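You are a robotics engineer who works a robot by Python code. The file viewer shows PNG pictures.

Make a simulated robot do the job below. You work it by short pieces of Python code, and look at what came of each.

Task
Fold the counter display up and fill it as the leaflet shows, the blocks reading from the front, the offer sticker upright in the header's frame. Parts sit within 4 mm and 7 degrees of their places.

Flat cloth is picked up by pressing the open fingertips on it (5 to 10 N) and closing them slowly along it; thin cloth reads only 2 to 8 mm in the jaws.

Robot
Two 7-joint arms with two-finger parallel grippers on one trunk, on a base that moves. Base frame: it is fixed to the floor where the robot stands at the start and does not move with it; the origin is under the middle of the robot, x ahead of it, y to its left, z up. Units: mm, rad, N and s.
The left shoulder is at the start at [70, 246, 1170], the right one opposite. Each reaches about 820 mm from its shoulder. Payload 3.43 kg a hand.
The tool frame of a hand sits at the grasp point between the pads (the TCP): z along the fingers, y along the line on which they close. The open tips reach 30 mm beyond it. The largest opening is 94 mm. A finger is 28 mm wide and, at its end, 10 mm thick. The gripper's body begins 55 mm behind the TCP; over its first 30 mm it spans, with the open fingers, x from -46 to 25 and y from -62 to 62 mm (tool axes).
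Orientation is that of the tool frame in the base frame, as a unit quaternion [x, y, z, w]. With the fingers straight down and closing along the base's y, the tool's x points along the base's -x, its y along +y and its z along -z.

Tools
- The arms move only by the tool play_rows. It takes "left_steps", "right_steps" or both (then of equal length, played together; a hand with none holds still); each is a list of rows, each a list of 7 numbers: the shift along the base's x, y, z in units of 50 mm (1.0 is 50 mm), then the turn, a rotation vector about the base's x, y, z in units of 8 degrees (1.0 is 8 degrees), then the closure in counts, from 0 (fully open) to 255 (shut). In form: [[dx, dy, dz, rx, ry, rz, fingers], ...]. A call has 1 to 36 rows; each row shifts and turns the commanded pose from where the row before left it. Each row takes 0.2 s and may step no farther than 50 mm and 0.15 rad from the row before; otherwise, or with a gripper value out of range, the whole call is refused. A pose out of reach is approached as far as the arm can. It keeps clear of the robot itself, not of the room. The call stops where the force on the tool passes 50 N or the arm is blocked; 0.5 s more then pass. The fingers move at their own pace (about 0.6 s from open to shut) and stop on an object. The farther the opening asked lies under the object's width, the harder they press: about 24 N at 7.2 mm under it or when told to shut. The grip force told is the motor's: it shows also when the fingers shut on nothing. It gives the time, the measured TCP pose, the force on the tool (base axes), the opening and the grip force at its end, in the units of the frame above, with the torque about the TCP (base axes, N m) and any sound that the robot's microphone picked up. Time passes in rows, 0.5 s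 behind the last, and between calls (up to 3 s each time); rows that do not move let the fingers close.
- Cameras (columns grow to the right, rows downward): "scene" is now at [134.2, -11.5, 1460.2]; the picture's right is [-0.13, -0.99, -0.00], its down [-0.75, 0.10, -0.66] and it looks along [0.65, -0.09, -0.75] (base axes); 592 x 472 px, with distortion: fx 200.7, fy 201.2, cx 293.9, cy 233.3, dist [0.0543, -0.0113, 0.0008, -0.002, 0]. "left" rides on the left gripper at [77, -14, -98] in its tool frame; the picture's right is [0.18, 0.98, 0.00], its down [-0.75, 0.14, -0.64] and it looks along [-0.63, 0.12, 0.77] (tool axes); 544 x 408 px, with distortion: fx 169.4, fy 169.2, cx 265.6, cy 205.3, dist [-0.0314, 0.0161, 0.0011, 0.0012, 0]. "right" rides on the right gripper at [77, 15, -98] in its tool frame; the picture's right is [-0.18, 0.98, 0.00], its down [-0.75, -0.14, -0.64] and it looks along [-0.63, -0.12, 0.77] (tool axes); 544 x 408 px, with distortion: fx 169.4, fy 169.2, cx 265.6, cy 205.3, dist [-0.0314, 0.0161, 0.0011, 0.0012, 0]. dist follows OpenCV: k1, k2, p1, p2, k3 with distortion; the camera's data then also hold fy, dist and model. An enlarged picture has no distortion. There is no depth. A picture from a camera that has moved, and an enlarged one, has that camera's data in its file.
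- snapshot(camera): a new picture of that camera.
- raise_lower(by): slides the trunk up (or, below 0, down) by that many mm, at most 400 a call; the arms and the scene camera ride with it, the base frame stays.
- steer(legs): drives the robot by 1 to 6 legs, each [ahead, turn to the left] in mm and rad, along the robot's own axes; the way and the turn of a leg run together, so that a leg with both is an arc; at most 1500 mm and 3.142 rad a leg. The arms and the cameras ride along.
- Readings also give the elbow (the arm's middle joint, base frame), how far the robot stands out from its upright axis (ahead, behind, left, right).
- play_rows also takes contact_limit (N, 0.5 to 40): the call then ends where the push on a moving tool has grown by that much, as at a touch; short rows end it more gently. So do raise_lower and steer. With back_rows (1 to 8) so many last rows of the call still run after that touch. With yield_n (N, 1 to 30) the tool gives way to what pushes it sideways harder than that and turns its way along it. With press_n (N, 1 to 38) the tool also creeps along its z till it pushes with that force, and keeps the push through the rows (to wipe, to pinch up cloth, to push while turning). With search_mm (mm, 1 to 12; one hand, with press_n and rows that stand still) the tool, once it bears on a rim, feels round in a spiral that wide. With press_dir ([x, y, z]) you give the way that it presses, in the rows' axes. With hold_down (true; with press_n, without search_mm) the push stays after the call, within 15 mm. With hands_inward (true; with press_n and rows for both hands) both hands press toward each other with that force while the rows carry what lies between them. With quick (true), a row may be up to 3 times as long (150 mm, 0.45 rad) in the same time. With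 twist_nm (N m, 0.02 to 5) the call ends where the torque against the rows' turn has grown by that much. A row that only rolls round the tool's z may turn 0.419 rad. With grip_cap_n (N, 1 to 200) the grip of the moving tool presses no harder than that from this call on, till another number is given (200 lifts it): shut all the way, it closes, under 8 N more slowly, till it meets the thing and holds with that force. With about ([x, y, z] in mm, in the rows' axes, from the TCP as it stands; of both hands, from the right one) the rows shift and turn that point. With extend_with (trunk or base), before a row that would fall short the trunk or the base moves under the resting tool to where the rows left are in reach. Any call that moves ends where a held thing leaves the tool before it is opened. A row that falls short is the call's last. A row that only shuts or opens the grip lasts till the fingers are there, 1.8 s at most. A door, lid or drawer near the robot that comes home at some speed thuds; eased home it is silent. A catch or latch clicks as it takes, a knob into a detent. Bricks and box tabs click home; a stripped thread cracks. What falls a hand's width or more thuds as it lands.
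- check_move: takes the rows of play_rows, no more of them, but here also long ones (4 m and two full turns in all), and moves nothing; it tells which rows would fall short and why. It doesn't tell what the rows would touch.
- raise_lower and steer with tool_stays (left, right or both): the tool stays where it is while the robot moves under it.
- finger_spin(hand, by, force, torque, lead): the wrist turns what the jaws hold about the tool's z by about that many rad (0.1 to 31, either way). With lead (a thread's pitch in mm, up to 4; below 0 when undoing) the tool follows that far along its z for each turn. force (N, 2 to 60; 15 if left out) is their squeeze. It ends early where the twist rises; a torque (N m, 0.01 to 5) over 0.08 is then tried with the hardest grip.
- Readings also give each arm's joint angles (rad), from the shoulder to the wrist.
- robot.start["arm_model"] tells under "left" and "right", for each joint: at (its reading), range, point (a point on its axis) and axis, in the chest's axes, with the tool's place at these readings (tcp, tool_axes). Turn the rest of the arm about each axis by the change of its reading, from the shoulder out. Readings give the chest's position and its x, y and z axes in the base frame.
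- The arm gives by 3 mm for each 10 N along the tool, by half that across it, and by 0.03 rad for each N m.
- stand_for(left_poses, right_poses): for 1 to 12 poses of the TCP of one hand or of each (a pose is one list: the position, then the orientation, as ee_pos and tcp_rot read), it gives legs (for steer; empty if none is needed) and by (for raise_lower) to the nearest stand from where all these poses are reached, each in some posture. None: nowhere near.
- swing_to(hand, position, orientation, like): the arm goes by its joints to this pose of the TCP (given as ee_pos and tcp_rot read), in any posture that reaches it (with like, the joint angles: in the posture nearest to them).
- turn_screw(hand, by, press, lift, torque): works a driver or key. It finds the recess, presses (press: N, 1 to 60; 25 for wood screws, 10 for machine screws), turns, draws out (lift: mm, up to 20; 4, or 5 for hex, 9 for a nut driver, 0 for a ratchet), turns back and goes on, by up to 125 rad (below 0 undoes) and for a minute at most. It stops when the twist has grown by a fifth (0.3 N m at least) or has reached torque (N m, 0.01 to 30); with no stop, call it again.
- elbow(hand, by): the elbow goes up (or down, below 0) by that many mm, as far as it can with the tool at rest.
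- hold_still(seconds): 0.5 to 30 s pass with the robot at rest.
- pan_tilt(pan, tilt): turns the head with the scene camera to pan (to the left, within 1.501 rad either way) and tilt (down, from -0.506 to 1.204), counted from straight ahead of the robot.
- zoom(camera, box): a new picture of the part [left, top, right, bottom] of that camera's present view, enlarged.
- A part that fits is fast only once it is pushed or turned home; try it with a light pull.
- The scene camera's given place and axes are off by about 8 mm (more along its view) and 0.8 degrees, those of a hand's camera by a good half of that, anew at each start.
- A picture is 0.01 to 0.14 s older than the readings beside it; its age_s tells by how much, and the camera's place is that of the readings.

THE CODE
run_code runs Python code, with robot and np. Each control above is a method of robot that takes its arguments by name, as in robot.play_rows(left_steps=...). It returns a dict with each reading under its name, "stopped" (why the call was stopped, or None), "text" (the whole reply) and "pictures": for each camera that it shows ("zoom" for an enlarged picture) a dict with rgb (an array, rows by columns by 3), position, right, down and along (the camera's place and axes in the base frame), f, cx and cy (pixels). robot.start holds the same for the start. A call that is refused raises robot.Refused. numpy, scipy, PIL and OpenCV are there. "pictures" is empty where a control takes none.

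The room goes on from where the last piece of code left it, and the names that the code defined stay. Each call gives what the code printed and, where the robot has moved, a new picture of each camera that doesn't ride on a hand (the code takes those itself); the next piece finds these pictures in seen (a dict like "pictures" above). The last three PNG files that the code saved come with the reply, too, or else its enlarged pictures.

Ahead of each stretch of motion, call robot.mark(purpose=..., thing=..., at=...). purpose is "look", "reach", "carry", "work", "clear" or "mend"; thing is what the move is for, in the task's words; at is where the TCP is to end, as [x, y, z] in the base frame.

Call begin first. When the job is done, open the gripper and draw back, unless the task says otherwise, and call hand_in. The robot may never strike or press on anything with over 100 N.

Request:
begin()

```text
The code runs in /workdir/runs/start0.
time_s: 0.0
left_ee_pos: [563.3, 149.1, 1189.5]
left_tcp_rot: [0.001, 1.0, -0.001, 0.0]
left_wrist_force: [0.2, 0.0, -0.7]
left_wrist_torque: [-0.01, -0.01, -0.01]
left_opening: 93.9
left_gripper_force: 0.0
left_joint angles: [2.613, 0.007, 0.302, 1.234, 0.351, -1.681, 0.796]
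left_elbow: [238.6, 238.9, 1403.7]
right_ee_pos: [368.1, -210.5, 1125.1]
right_tcp_rot: [-0.001, 1.0, 0.0, 0.001]
right_wrist_force: [0.4, 0.9, 0.1]
right_wrist_torque: [0.02, 0.0, 0.03]
right_opening: 93.9
right_gripper_force: 0.1
right_joint angles: [2.941, 0.82, 0.579, 2.218, -0.337, -1.604, 1.335]
right_elbow: [134.8, -447.9, 1369.4]
trunk travel left (down, up): [-750.0, 90.0]
robot x, y, heading: [-1.6, 1.2, -0.001]
stands out: [623.0, 272.0, 309.0, 524.0]
chest position: [-0.1, -0.4, 1169.6]
chest axes: [[1.0, 0.0, -0.0001], [0.0, 1.0, 0.0001], [0.0001, -0.0001, 1.0]]
head pan, tilt: [-0.134, 0.855]
at 0 s; pictures: scene
```

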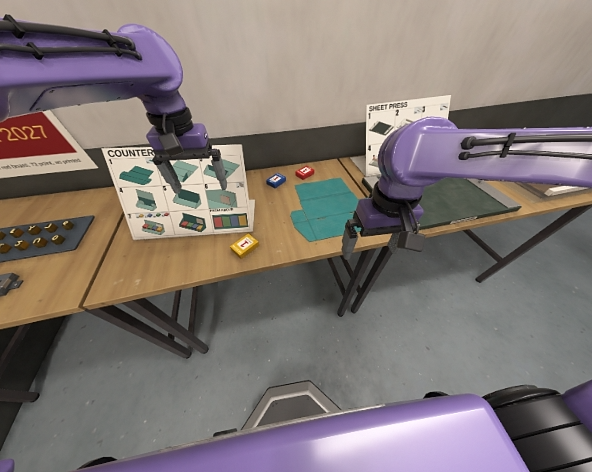

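```python
from PIL import Image
import cv2
print(robot.start.keys())
r=robot.zoom(camera="scene", box=[95,135,265,250])
print(r['pictures'].keys(), r['pictures']['zoom']['rgb'].shape)
Image.fromarray(r['pictures']['zoom']['rgb']).save('z1.png')
r=robot.zoom(camera="scene", box=[220,150,390,280])
Image.fromarray(r['pictures']['zoom']['rgb']).save('z2.png')
r=robot.snapshot(camera="left")
Image.fromarray(r['pictures']['left']['rgb']).save('l.png')
```

```text
dict_keys(['stopped', 'text', 'time_s', 'left_ee_pos', 'left_tcp_rot', 'left_wrist_force', 'left_wrist_torque', 'left_opening', 'left_gripper_force', 'left_joint angles', 'left_elbow', 'right_ee_pos', 'right_tcp_rot', 'right_wrist_force', 'right_wrist_torque', 'right_opening', 'right_gripper_force', 'right_joint angles', 'right_elbow', 'trunk travel left (down, up)', 'robot x, y, heading', 'stands out', 'chest position', 'chest axes', 'head pan, tilt', 'pictures', 'arm_model'])
dict_keys(['zoom']) (476, 592, 3)
at 0 s; pictures: z1.png, z2.png, l.png
```

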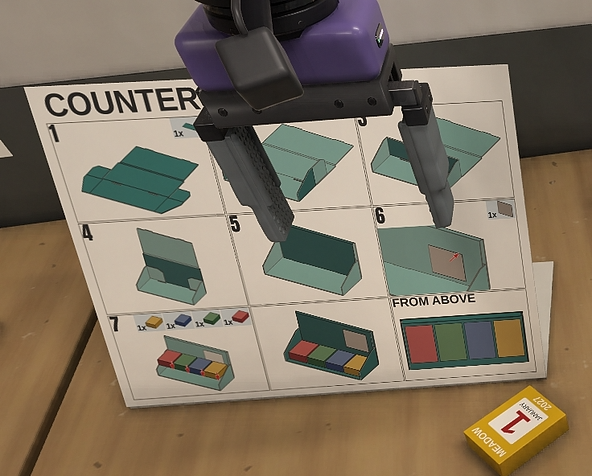

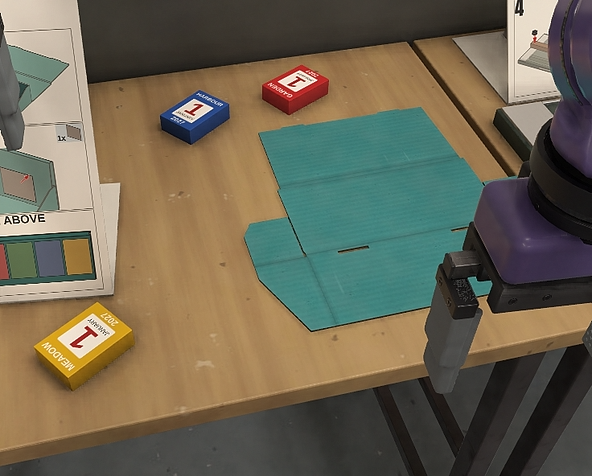

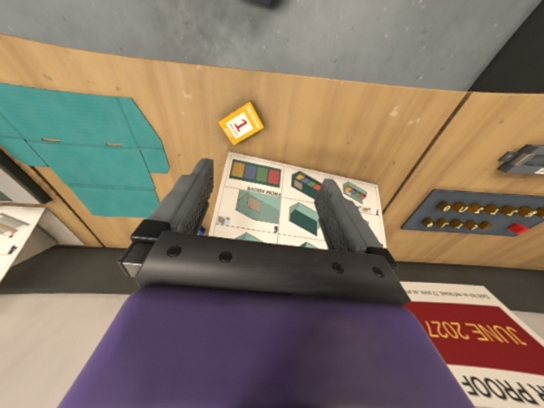

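```python
def save(p,name):
    Image.fromarray(p['rgb']).save(name)
def Z(cam,box,name=None):
    r=robot.zoom(camera=cam, box=box); p=r['pictures']['zoom']
    if name: save(p,name)
    return p
def S(cam,name=None):
    r=robot.snapshot(camera=cam); p=r['pictures'][cam]
    if name: save(p,name)
    return p
pr=S('right','r.png')
print({k:v for k,v in pr.items() if k!='rgb'})
Z('left',[0,60,200,240],'z1.png')
Z('left',[205,140,385,260],'z2.png')
print(robot.start['arm_model'])
```

```text
{'position': array([ 291.5, -196.1, 1221.4]), 'right': array([0.1824, 0.9832, 0.0013]), 'down': array([ 0.7537, -0.1407,  0.642 ]), 'along': array([ 0.6313, -0.1161, -0.7668]), 'f': 169.4, 'cx': 265.6, 'cy': 205.3, 'fy': 169.2, 'dist': array([-0.0314,  0.0161,  0.0011,  0.0012,  0.    ]), 'model': 'radial', 'age_s': 0.028}
{'left': {'at': [2.61276, 0.00698, 0.30247, 1.23377, 0.35064, -1.6811, 0.79622], 'range': [[-1.15192, 2.96706], [-0.40143, 2.56563], [-2.56563, 2.56563], [0.03491, 2.51327], [-2.86234, 2.86234], [-2.86234, 2.86234], [-3.00197, 3.00197]], 'point': [[69.8, 177.2, 0.1], [69.8, 246.4, 0.1], [113.7, 247.0, 75.1], [240.4, 239.6, 235.8], [347.6, 212.8, 246.8], [562.7, 149.4, 208.8], [562.7, 149.4, 153.8]], 'axis': [[0.0, -1.0, 0.0001], [-0.8635, 0.0, 0.5044], [-0.5044, -0.007, -0.8634], [0.2538, 0.9546, -0.156], [-0.9457, 0.2788, 0.1672], [-0.619, -0.6056, 0.5], [-0.0004, 0.0002, 1.0]], 'slides': [False, False, False, False, False, False, False], 'tcp': [562.8, 149.4, 18.8], 'tool_axes': [[-1.0, -0.0001, -0.0004], [-0.0001, 1.0, -0.0002], [0.0004, -0.0002, -1.0]]}, 'right': {'at': [2.94105, 0.81961, 0.57858, 2.21796, -0.3372, -1.60378, 1.33553], 'range': [[-1.15192, 2.96706], [-0.40143, 2.56563], [-2.56563, 2.56563], [0.03491, 2.51327], [-2.86234, 2.86234], [-2.86234, 2.86234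], [-3.00197, 3.00197]], 'point': [[69.8, -177.0, 0.1], [69.8, -246.2, 0.1], [81.7, -309.7, 58.2], [135.9, -446.7, 200.4], [223.3, -378.3, 196.3], [368.0, -210.4, 145.4], [368.0, -210.3, 90.4]], 'axis': [[0.0, -1.0, 0.0001], [0.98, 0.0, -0.1991], [0.1359, -0.7309, 0.6688], [-0.4141, 0.5714, 0.7085], [0.6361, 0.7384, -0.2237], [0.8431, -0.2002, -0.4991], [0.0015, 0.001, -1.0]], 'slides': [False, False, False, False, False, False, False], 'tcp': [368.2, -210.2, -44.6], 'tool_axes': [[-1.0, -0.0015, -0.0015], [-0.0015, 1.0, 0.001], [0.0015, 0.001, -1.0]]}}
at 0 s; pictures: r.png, z1.png, z2.png
```

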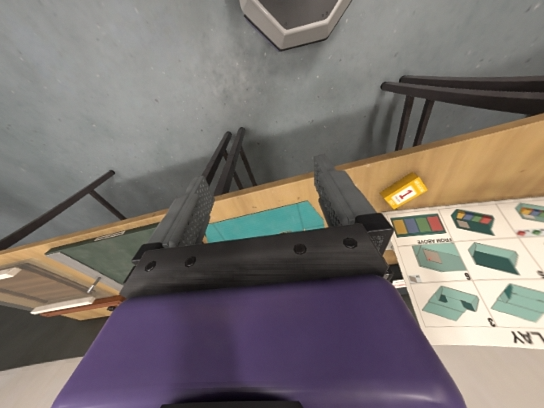

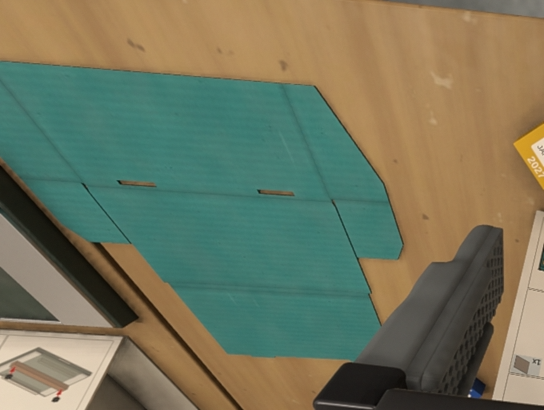

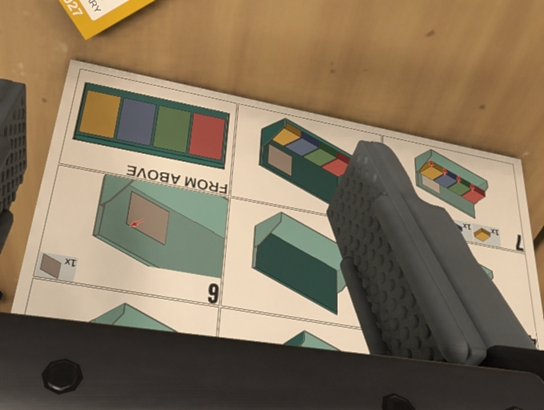

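```python
Z('scene',[105,150,185,215],'z1.png')
Z('scene',[165,150,250,215],'z2.png')
p=Z('right',[385,200,544,350]); Image.fromarray(p['rgb'][::-1,::-1]).resize((1088,816),Image.LANCZOS).save('z3.png')
```

```text
at 0 s; pictures: z1.png, z2.png, z3.png
```

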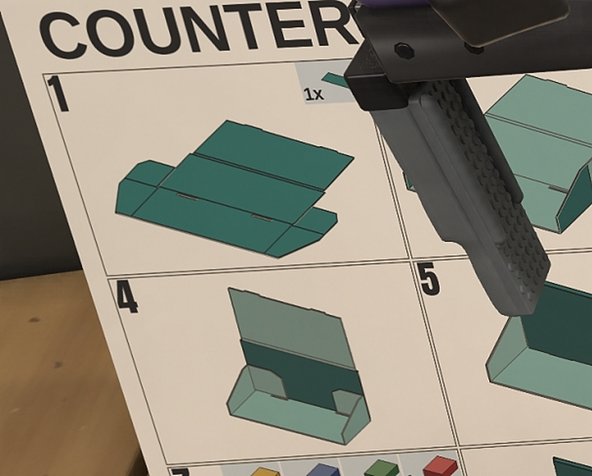

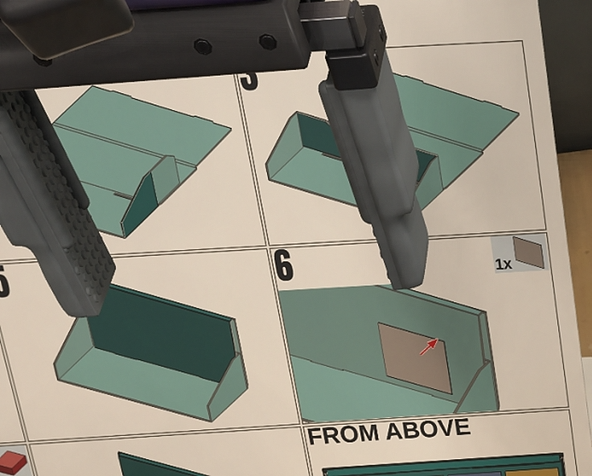

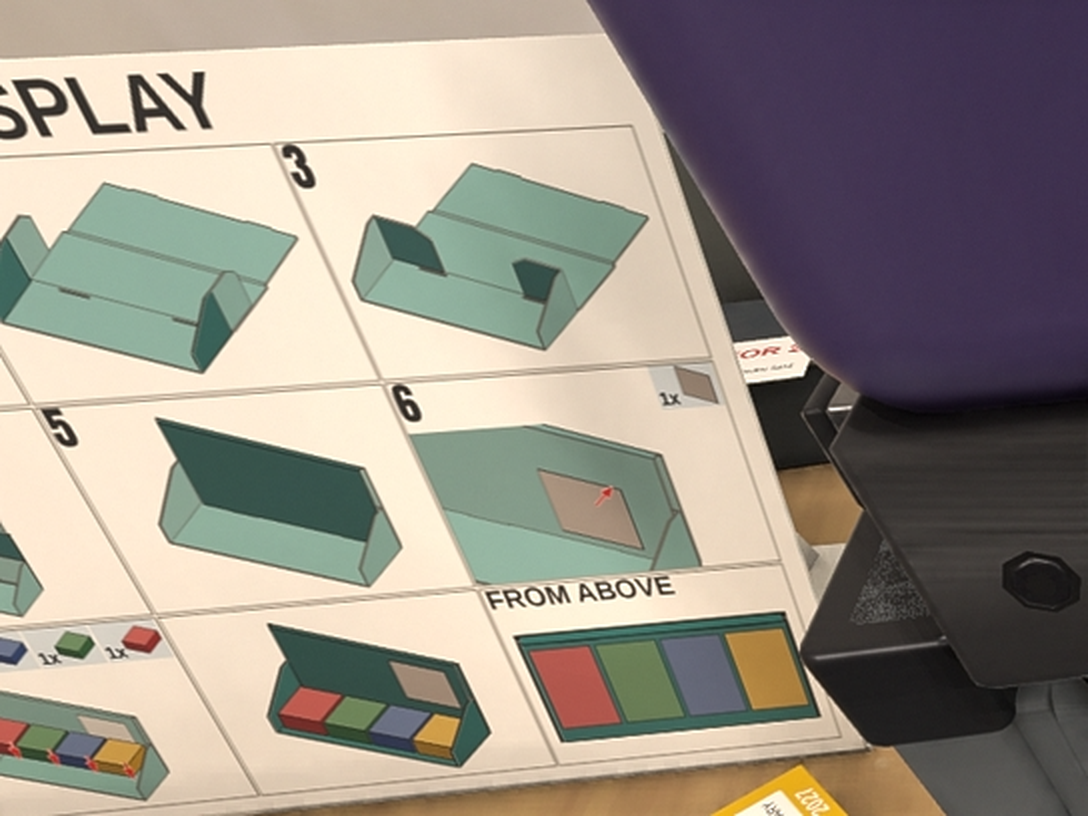

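```python
Z('scene',[115,180,190,240],'z1.png')
Z('scene',[175,180,250,240],'z2.png')
p=Z('right',[400,235,500,330]); Image.fromarray(p['rgb'][::-1,::-1]).resize((1088,816),Image.LANCZOS).save('z3.png')
```

```text
at 0 s; pictures: z1.png, z2.png, z3.png
```

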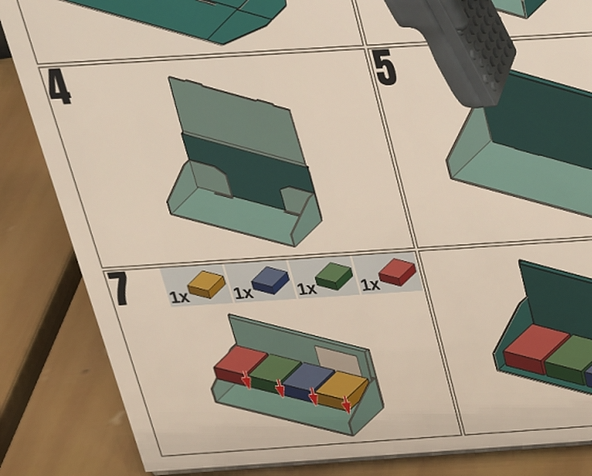

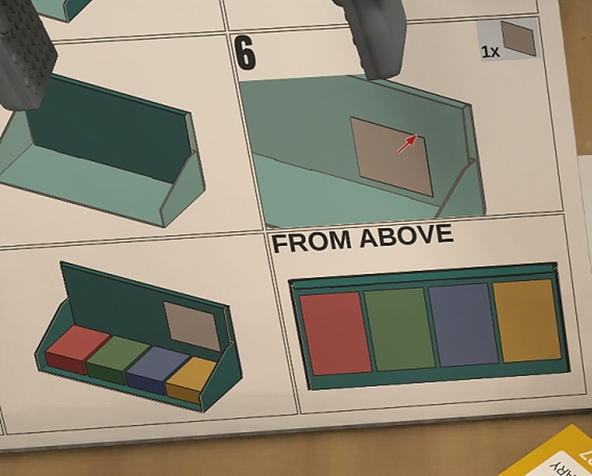

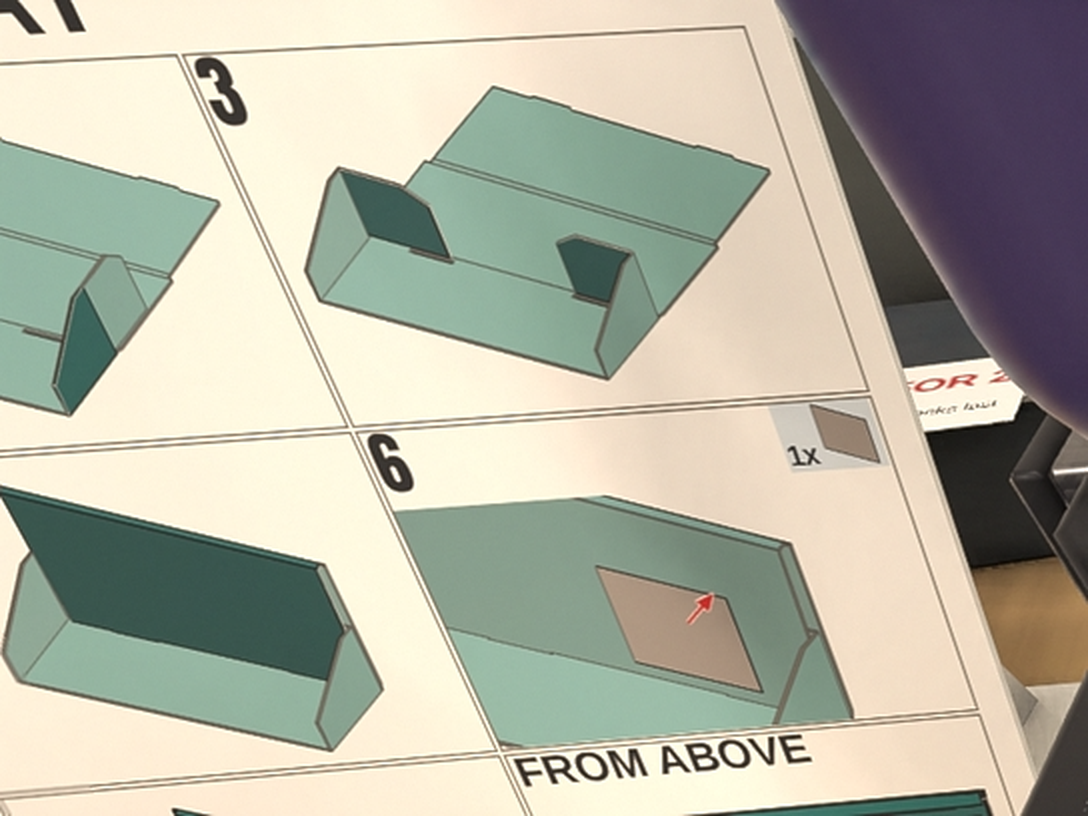

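```python
p=Z('scene',[230,130,330,210],'z1.png')
print({k:v for k,v in p.items() if k!='rgb'})
Z('scene',[280,160,400,260],'z2.png')
p=Z('right',[370,240,430,310]); Image.fromarray(p['rgb'][::-1,::-1]).save('z3.png')
```

```text
{'position': array([ 134.2,  -11.5, 1460.2]), 'right': array([-1.341e-01, -9.910e-01, -1.000e-04]), 'down': array([-0.7478,  0.1012, -0.6562]), 'along': array([ 0.6502, -0.0879, -0.7546]), 'f': 1194.6, 'cx': 377.4, 'cy': 609.6, 'age_s': 0.047}
at 0 s; pictures: z1.png, z2.png, z3.png
```

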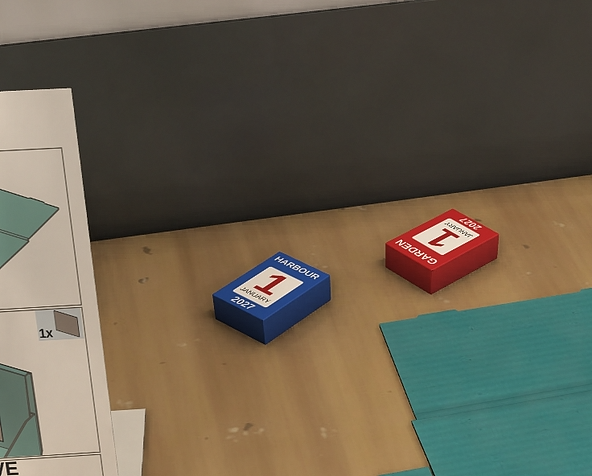

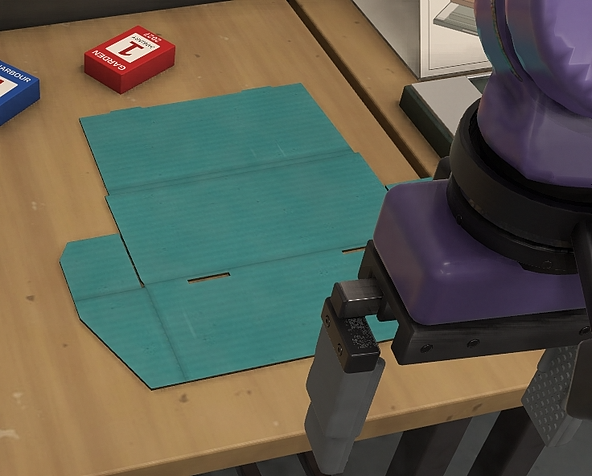

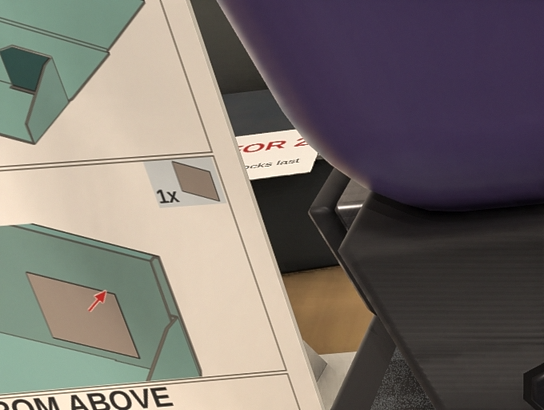

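```python
from scipy.spatial.transform import Rotation as Rot
np.set_printoptions(precision=1,suppress=True,linewidth=150)
def ray(p,u,v):
    fx=p['f']; fy=p.get('fy',fx)
    if 'dist' in p and p['dist'] is not None and np.any(p['dist']):
        K=np.array([[fx,0,p['cx']],[0,fy,p['cy']],[0,0,1.]])
        x,y=cv2.undistortPointsIter(np.array([[[u,v]]],float),K,np.array(p['dist'],float),None,None,(3,100,1e-9))[0,0]
    else:
        x=(u-p['cx'])/fx; y=(v-p['cy'])/fy
    d=x*np.array(p['right'])+y*np.array(p['down'])+np.array(p['along'])
    return np.array(p['position'],float), d/np.linalg.norm(d)
def onz(p,u,v,z):
    o,d=ray(p,u,v); return o+d*(z-o[2])/d[2]
def tri(*obs):
    A=np.zeros((3,3));b=np.zeros(3);rs=[]
    for p,u,v in obs:
        o,d=ray(p,u,v); M=np.eye(3)-np.outer(d,d);A+=M;b+=M@o;rs.append((o,M))
    X=np.linalg.solve(A,b)
    return X,[round(float(np.linalg.norm(M@(X-o))),1) for o,M in rs]
def proj(p,X):
    X=np.atleast_2d(np.array(X,float))-np.array(p['position'])
    c=np.stack([X@np.array(p['right']),X@np.array(p['down']),X@np.array(p['along'])],1)
    x=c[:,0]/c[:,2];y=c[:,1]/c[:,2]
    if 'dist' in p and p['dist'] is not None and np.any(p['dist']):
        k1,k2,p1,p2,k3=p['dist'];r2=x*x+y*y;q=1+k1*r2+k2*r2**2+k3*r2**3
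        x,y=x*q+2*p1*x*y+p2*(r2+2*x*x), y*q+p1*(r2+2*y*y)+2*p2*x*y
    return np.stack([x*p['f']+p['cx'],y*p.get('fy',p['f'])+p['cy']],1)
ps=Z('scene',[280,160,400,260]); pl=Z('left',[0,60,200,240])
pairs={'FL wing corner':((152,388),(315,86)),'L wing tip':((80,319),(385,186)),'slotL left':((188,280),(294,194)),'slotL right':((229,273),(258,191)),'ear corner':((68,242),(399,259)),'slotR left':((343,251),(155,185))}
for k,(a,b) in pairs.items(): print(k,tri((ps,*a),(pl,*b)))
```

```text
FL wing corner (array([ 588.4, -131.3,  877.9]), [0.4, 0.4])
L wing tip (array([672.1, -87.3, 875.1]), [1.8, 1.8])
slotL left (array([ 697. , -182.5,  881.8]), [0.6, 0.6])
slotL right (array([ 700.6, -219. ,  881.9]), [0.6, 0.6])
ear corner (array([760.7, -88. , 878.9]), [0.6, 0.6])
slotR left (array([ 714.3, -324.2,  881.2]), [0.4, 0.4])
at 0 s; pictures: 017_zoom.png, 018_zoom.png
```

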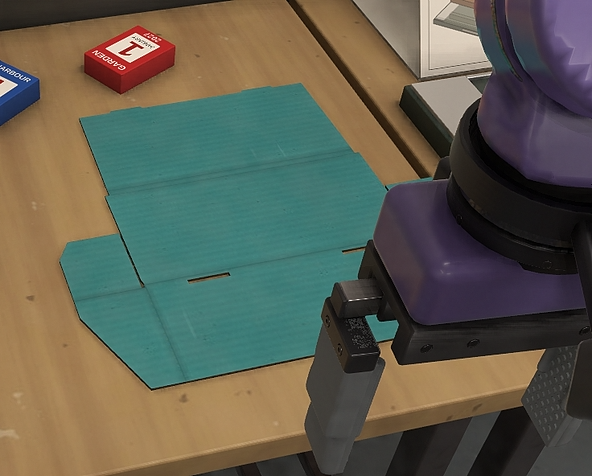

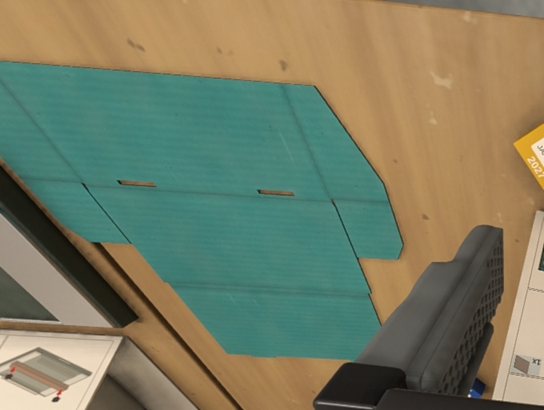

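```python
def ortho(p,x0,x1,y0,y1,z,s=2.0,grid=50):
    # image: up=+x, left=+y
    H=int((x1-x0)*s);W=int((y1-y0)*s)
    xs=x1-(np.arange(H)+.5)/s; ys=y1-(np.arange(W)+.5)/s
    X,Y=np.meshgrid(xs,ys,indexing='ij')
    P=np.stack([X.ravel(),Y.ravel(),np.full(X.size,z)],1)
    uv=proj(p,P).reshape(H,W,2).astype(np.float32)
    im=cv2.remap(np.ascontiguousarray(p['rgb']),uv[...,0],uv[...,1],cv2.INTER_CUBIC)
    if grid:
        for x in np.arange(np.ceil(x0/grid)*grid,x1,grid):
            r=int((x1-x)*s); cv2.line(im,(0,r),(12,r),(255,255,0),1); cv2.putText(im,str(int(x)),(14,r+4),0,0.4,(255,255,0),1)
            for y in np.arange(np.ceil(y0/grid)*grid,y1,grid):
                cv2.drawMarker(im,(int((y1-y)*s),r),(255,255,0),cv2.MARKER_CROSS,5,1)
        for y in np.arange(np.ceil(y0/grid)*grid,y1,grid):
            c=int((y1-y)*s); cv2.line(im,(c,0),(c,12),(255,255,0),1); cv2.putText(im,str(int(y)),(c-14,24),0,0.4,(255,255,0),1)
    return im
def sv(im,n): Image.fromarray(im).save(n)
sv(ortho(ps,520,1020,-520,-20,880),'o1.png')
sv(ortho(pl,520,1020,-520,-20,880),'o2.png')
p0=S('scene')
sv(ortho(p0,400,1200,-700,600,880,s=0.9,grid=100),'o3.png')
```

```text
at 0 s; pictures: o1.png, o2.png, o3.png
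```

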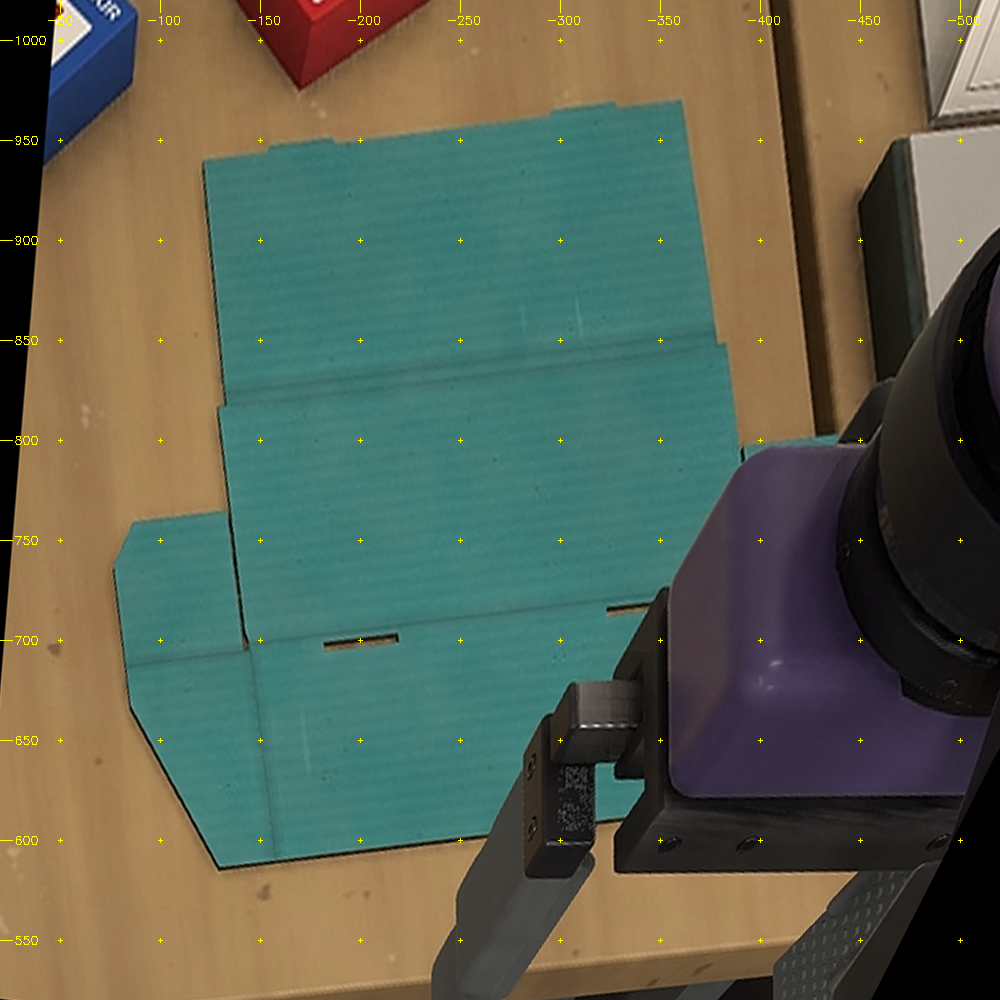

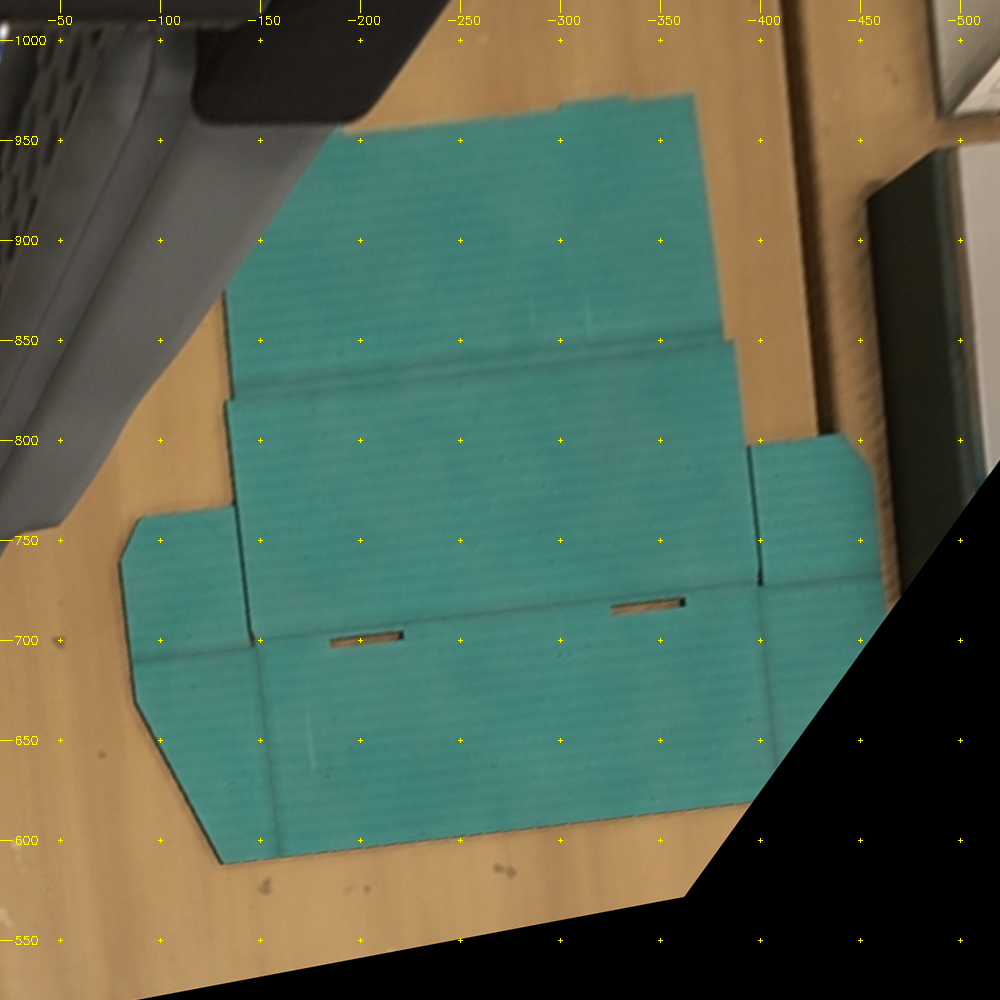

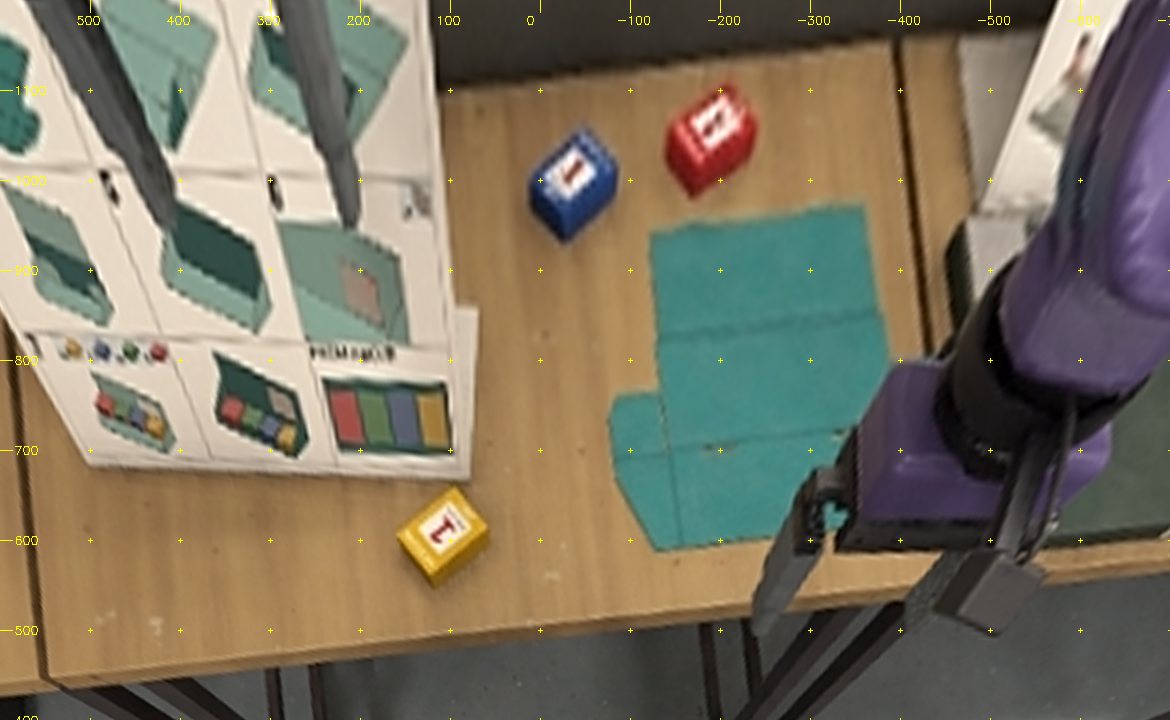

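```python
pr=S('right'); pL=S('left')
a=Z('scene',[220,230,420,430],'z1.png')
b=Z('right',[190,0,440,200],'z2.png')
print('leaflet top right',tri((p0,242,145),(pr,424,344)))
print('leaflet bottom right',tri((p0,251,231),(pL,228,152)))
for u,v in [(408,270)]:
    for z in (880,920,950,980): print(z,onz(pr,u,v,z))
```

```text
leaflet top right (array([ 845.9,   73.4, 1128.6]), [0.4, 0.4])
leaflet bottom right (array([661.3,  78.1, 891.4]), [4.5, 4.5])
880 [1001.9  242.5  880. ]
920 [918.6 191.2 920. ]
950 [856.2 152.6 950. ]
980 [793.8 114.1 980. ]
at 0 s; pictures: z1.png, z2.png
```

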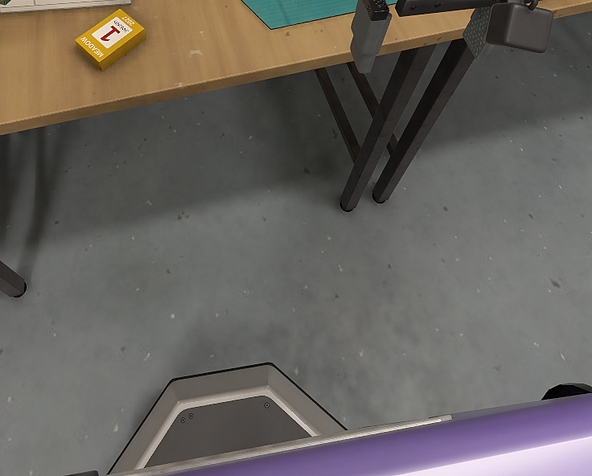

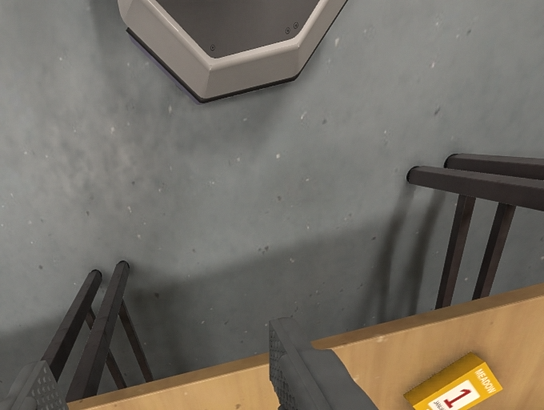

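```python
print('nose R',tri((a,273,362),(b,200,103)))
print('nose L',tri((a,172,378),(b,297,79)))
print('foot1',tri((a,347,208),(b,123,264)), onz(a,347,208,0))
print('foot2',tri((a,380,201),(b,95,273)))
print('footL',tri((a,21,292),(b,411,175)))
print('table edge',onz(a,0,125,880),onz(a,340,55,880))
print(robot.start['text'])
```

```text
nose R (array([ 251. , -117.5,  128.6]), [1.8, 1.8])
nose L (array([251.8, 102.7, 133.9]), [1.8, 1.8])
foot1 (array([ 615.2, -428.8,  -80.7]), [3.1, 3.1]) [ 592.4 -405.3    0. ]
foot2 (array([ 637. , -549.7, -125. ]), [2.3, 2.3])
footL (array([ 526.4,  531.4, -105.5]), [2.2, 2.2])
table edge [477.3 242.9 880. ] [ 525.6 -218.8  880. ]
time_s: 0.0
left_ee_pos: [563.3, 149.1, 1189.5]
left_tcp_rot: [0.001, 1.0, -0.001, 0.0]
left_wrist_force: [0.2, 0.0, -0.7]
left_wrist_torque: [-0.01, -0.01, -0.01]
left_opening: 93.9
left_gripper_force: 0.0
left_joint angles: [2.613, 0.007, 0.302, 1.234, 0.351, -1.681, 0.796]
left_elbow: [238.6, 238.9, 1403.7]
right_ee_pos: [368.1, -210.5, 1125.1]
right_tcp_rot: [-0.001, 1.0, 0.0, 0.001]
right_wrist_force: [0.4, 0.9, 0.1]
right_wrist_torque: [0.02, 0.0, 0.03]
right_opening: 93.9
right_gripper_force: 0.1
right_joint angles: [2.941, 0.82, 0.579, 2.218, -0.337, -1.604, 1.335]
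right_elbow: [134.8, -447.9, 1369.4]
trunk travel left (down, up): [-750.0, 90.0]
robot x, y, heading: [-1.6, 1.2, -0.001]
stands out: [623.0, 272.0, 309.0, 524.0]
chest position: [-0.1, -0.4, 1169.6]
chest axes: [[1.0, 0.0, -0.0001], [0.0, 1.0, 0.0001], [0.0001, -0.0001, 1.0]]
head pan, tilt: [-0.134, 0.855]
at 0 s; pictures: none, as the robot has not moved
```

```python
Z('scene',[325,215,385,265],'z1.png')
Z('right',[295,140,375,220],'z2.png')
Z('scene',[350,80,592,270],'z3.png')
```

```text
at 0 s; pictures: z1.png, z2.png, z3.png
```

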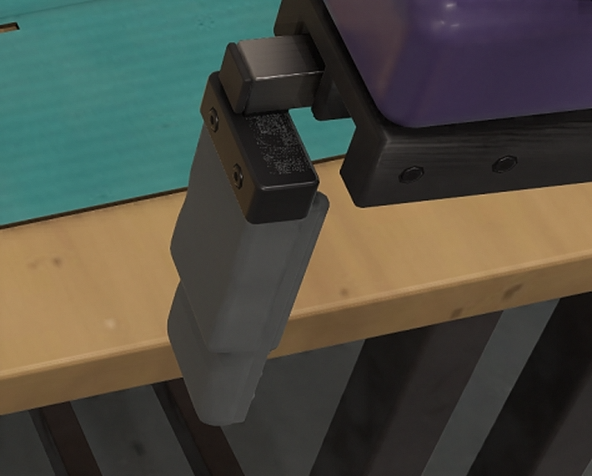

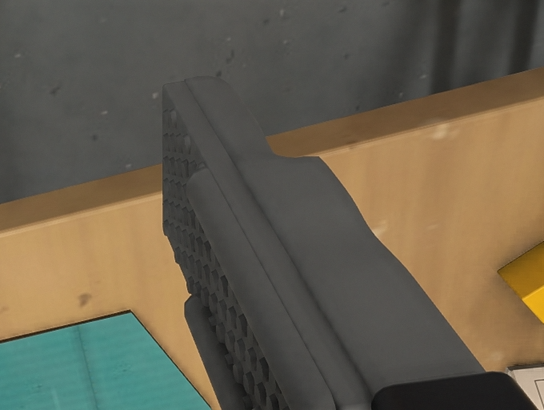

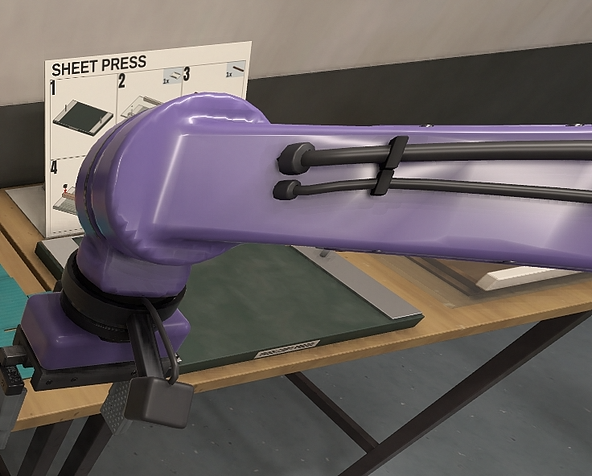

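```python
Z('scene',[285,205,330,245],'z1.png')
Z('left',[105,85,185,185],'z2.png')
Z('left',[0,110,110,280],'z3.png')
```

```text
at 0 s; pictures: z1.png, z2.png, z3.png
```

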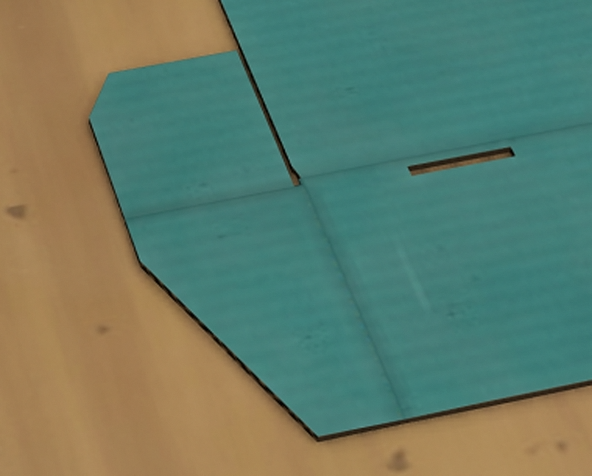

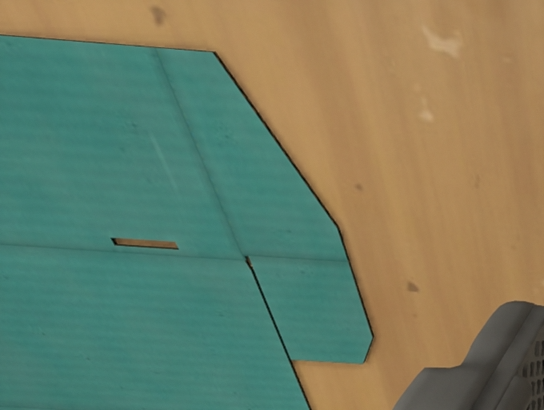

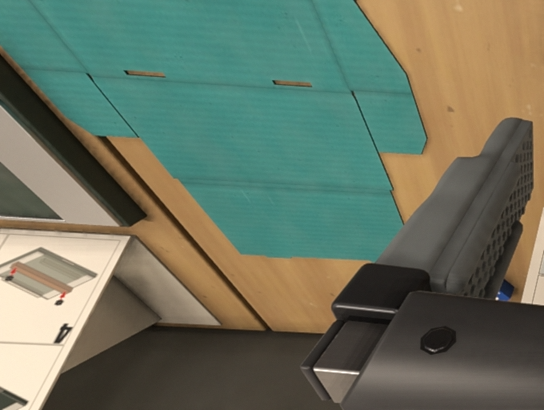

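```python
last=robot.start
def pose(h,r=None):
    r=r or last
    return np.array(r[h+'_ee_pos'],float), Rot.from_quat(r[h+'_tcp_rot'])
def plane_img(p,O,A,B,a0,a1,b0,b1,s=4.0,grid=10):
    # columns along A (a0..a1), rows along B (b1 at top .. b0)
    W=int((a1-a0)*s);H=int((b1-b0)*s)
    aa=a0+(np.arange(W)+.5)/s; bb=b1-(np.arange(H)+.5)/s
    AA,BB=np.meshgrid(aa,bb)
    P=np.array(O)+AA.reshape(-1,1)*np.array(A)+BB.reshape(-1,1)*np.array(B)
    uv=proj(p,P).reshape(H,W,2).astype(np.float32)
    im=cv2.remap(np.ascontiguousarray(p['rgb']),uv[...,0],uv[...,1],cv2.INTER_CUBIC)
    if grid:
        for a_ in np.arange(np.ceil(a0/grid)*grid,a1,grid):
            c=int((a_-a0)*s); cv2.putText(im,str(int(a_)),(c-10,12),0,0.35,(255,255,0),1)
            for b_ in np.arange(np.ceil(b0/grid)*grid,b1,grid):
                cv2.drawMarker(im,(c,int((b1-b_)*s)),(255,255,0),cv2.MARKER_CROSS,5,1)
        for b_ in np.arange(np.ceil(b0/grid)*grid,b1,grid):
            cv2.putText(im,str(int(b_)),(2,int((b1-b_)*s)+4),0,0.35,(255,255,0),1)
    return im
P,R=pose('right'); M=R.as_matrix()
pz=Z('right',[130,140,240,260]); save(pz,'z1.png')
im1=plane_img(pz,P-47*M[:,1],M[:,0],M[:,2],-30,30,-50,40,s=8)
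im2=plane_img(pz,P+7*M[:,0],M[:,1],M[:,2],-80,-20,-50,40,s=8)
im3=plane_img(pz,P+14*M[:,0],M[:,1],M[:,2],-80,-20,-50,40,s=8)
sv(np.clip(np.hstack([im1,im2,im3]).astype(float)*1.8,0,255).astype(np.uint8),'o1.png')

# arm model
AM=robot.start['arm_model']
def fk(h,q,full=False):
    m=AM[h]; T=np.eye(4); pts=[];axs=[]
    for i in range(7):
        ax=np.array(m['axis'][i]);ax=ax/np.linalg.norm(ax);pt=np.array(m['point'][i])
        pts.append(T[:3,:3]@pt+T[:3,3]);axs.append(T[:3,:3]@ax)
        Ri=Rot.from_rotvec(ax*(q[i]-m['at'][i])).as_matrix()
        Ti=np.eye(4);Ti[:3,:3]=Ri;Ti[:3,3]=pt-Ri@pt
        T=T@Ti
    p=T[:3,:3]@np.array(m['tcp'])+T[:3,3]; Rm=T[:3,:3]@np.array(m['tool_axes']).T
    return (p,Rm,np.array(pts),np.array(axs)) if full else (p,Rm)
for h in ('left','right'):
    p,Rm,pts,axs=fk(h,last[h+'_joint angles'],True); print(p,pts[3]-pts[1],np.linalg.norm(pts[3]-pts[1]),np.linalg.norm(pts[5]-pts[3]))
```

```text
[562.8 149.5  18.8] [170.5  -6.8 235.7] 291.04138946916754 335.771246278715
[ 368.2 -210.1  -44.5] [  66.1 -200.6  200.2] 291.0146885504337 335.75750089954045
at 0 s; pictures: z1.png, o1.png
```

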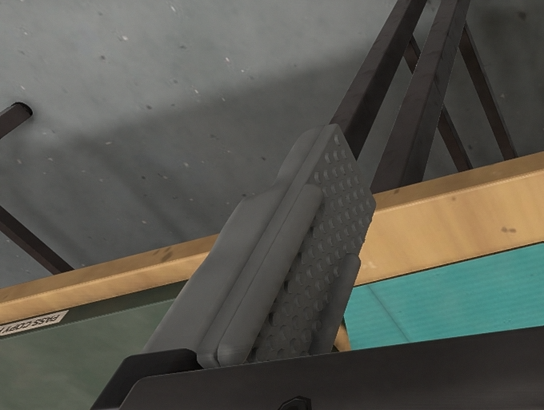

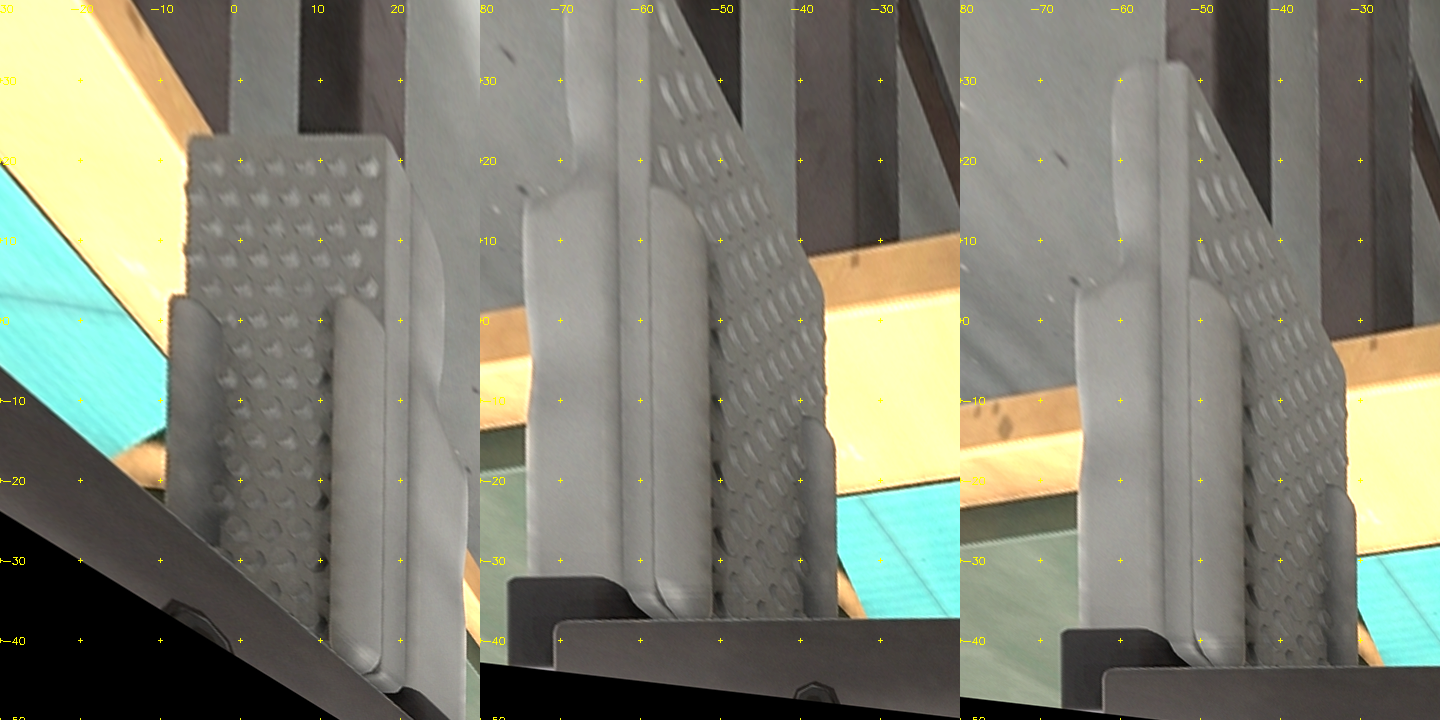

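```python
def show(r,hands=('left','right')):
    global last
    last=r
    print('t',r['time_s'],'stopped:',r['stopped'])
    for h in hands:
        R=Rot.from_quat(r[h+'_tcp_rot']).as_matrix()
        print(h,np.array(r[h+'_ee_pos']),'F',np.array(r[h+'_wrist_force']),'T',r[h+'_wrist_torque'],'open',r[h+'_opening'],'g',r[h+'_gripper_force'],'q',np.round(r[h+'_joint angles'],2).tolist())
    for l in r['text'].split('\n'):
        if not any(l.startswith(k) for k in ('left_','right_','time_s','trunk','robot x','stands','chest','head','at ')): print('  >>',l)
tx,ty,th=240,-245,0.117
dx,dy=tx+1.6,ty-1.2
a0=np.arctan2(dy,dx)
robot.mark(purpose="reach",thing="counter display blank",at=[630,-410,1125])
r=robot.steer(legs=[[0,float(a0)],[float(np.hypot(dx,dy)),0],[0,float(th-a0)]])
show(r); print(r['robot x, y, heading'],r['chest position'],r['stands out'])
save(S('left'),'l.png'); save(S('right'),'r.png')
```

```text
t 7.1 stopped: None
left [ 779.4  -26.8 1189.8] F [ 0.1 -0.2  0.5] T [0.0, 0.0, 0.03] open 93.9 g 0.0 q [2.61, 0.01, 0.3, 1.24, 0.35, -1.68, 0.8]
right [ 633.7 -408.5 1124. ] F [-0.2 -1.1 -0.2] T [-0.02, 0.0, 0.01] open 93.9 g 0.1 q [2.94, 0.82, 0.58, 2.22, -0.34, -1.6, 1.33]
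[241.8, -246.9, 0.128] [242.3, -247.3, 1170.7] [623.0, 272.0, 309.0, 524.0]
at 7 s; pictures: scene, l.png, r.png
```

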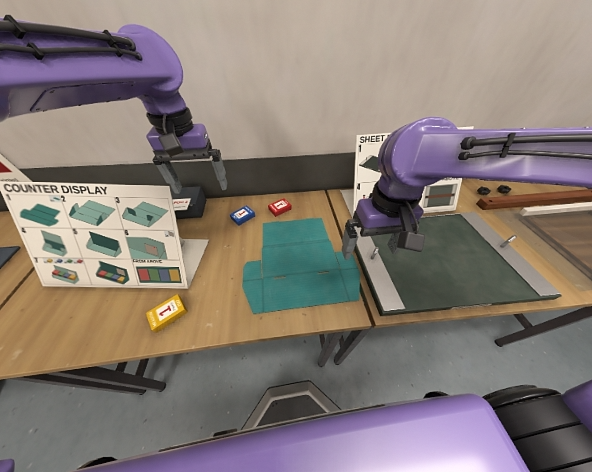

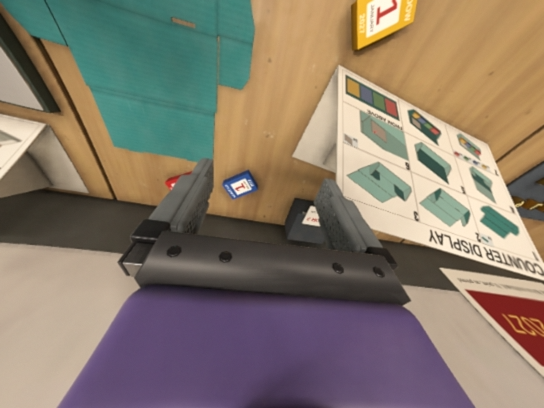

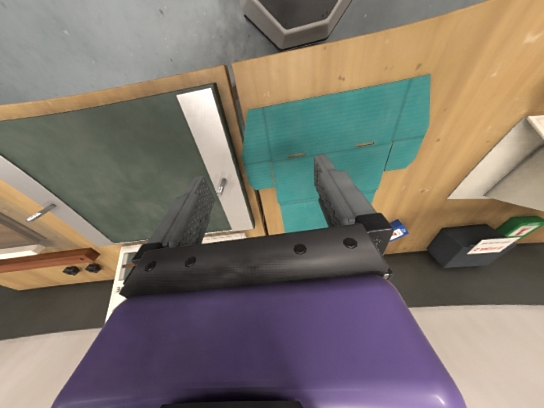

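```python
s1=Z('scene',[160,170,225,235],'z1.png')
r1=Z('right',[420,195,544,285]); Image.fromarray(r1['rgb'][::-1,::-1]).resize((1088,820),Image.LANCZOS).save('z2.png')
l1=Z('left',[275,185,345,255]); Image.fromarray(l1['rgb'][::-1,::-1]).save('z3.png'); print(r1['rgb'].shape,l1['rgb'].shape)
```

```text
(410, 544, 3) (410, 544, 3)
at 7 s; pictures: z1.png, z2.png, z3.png
```

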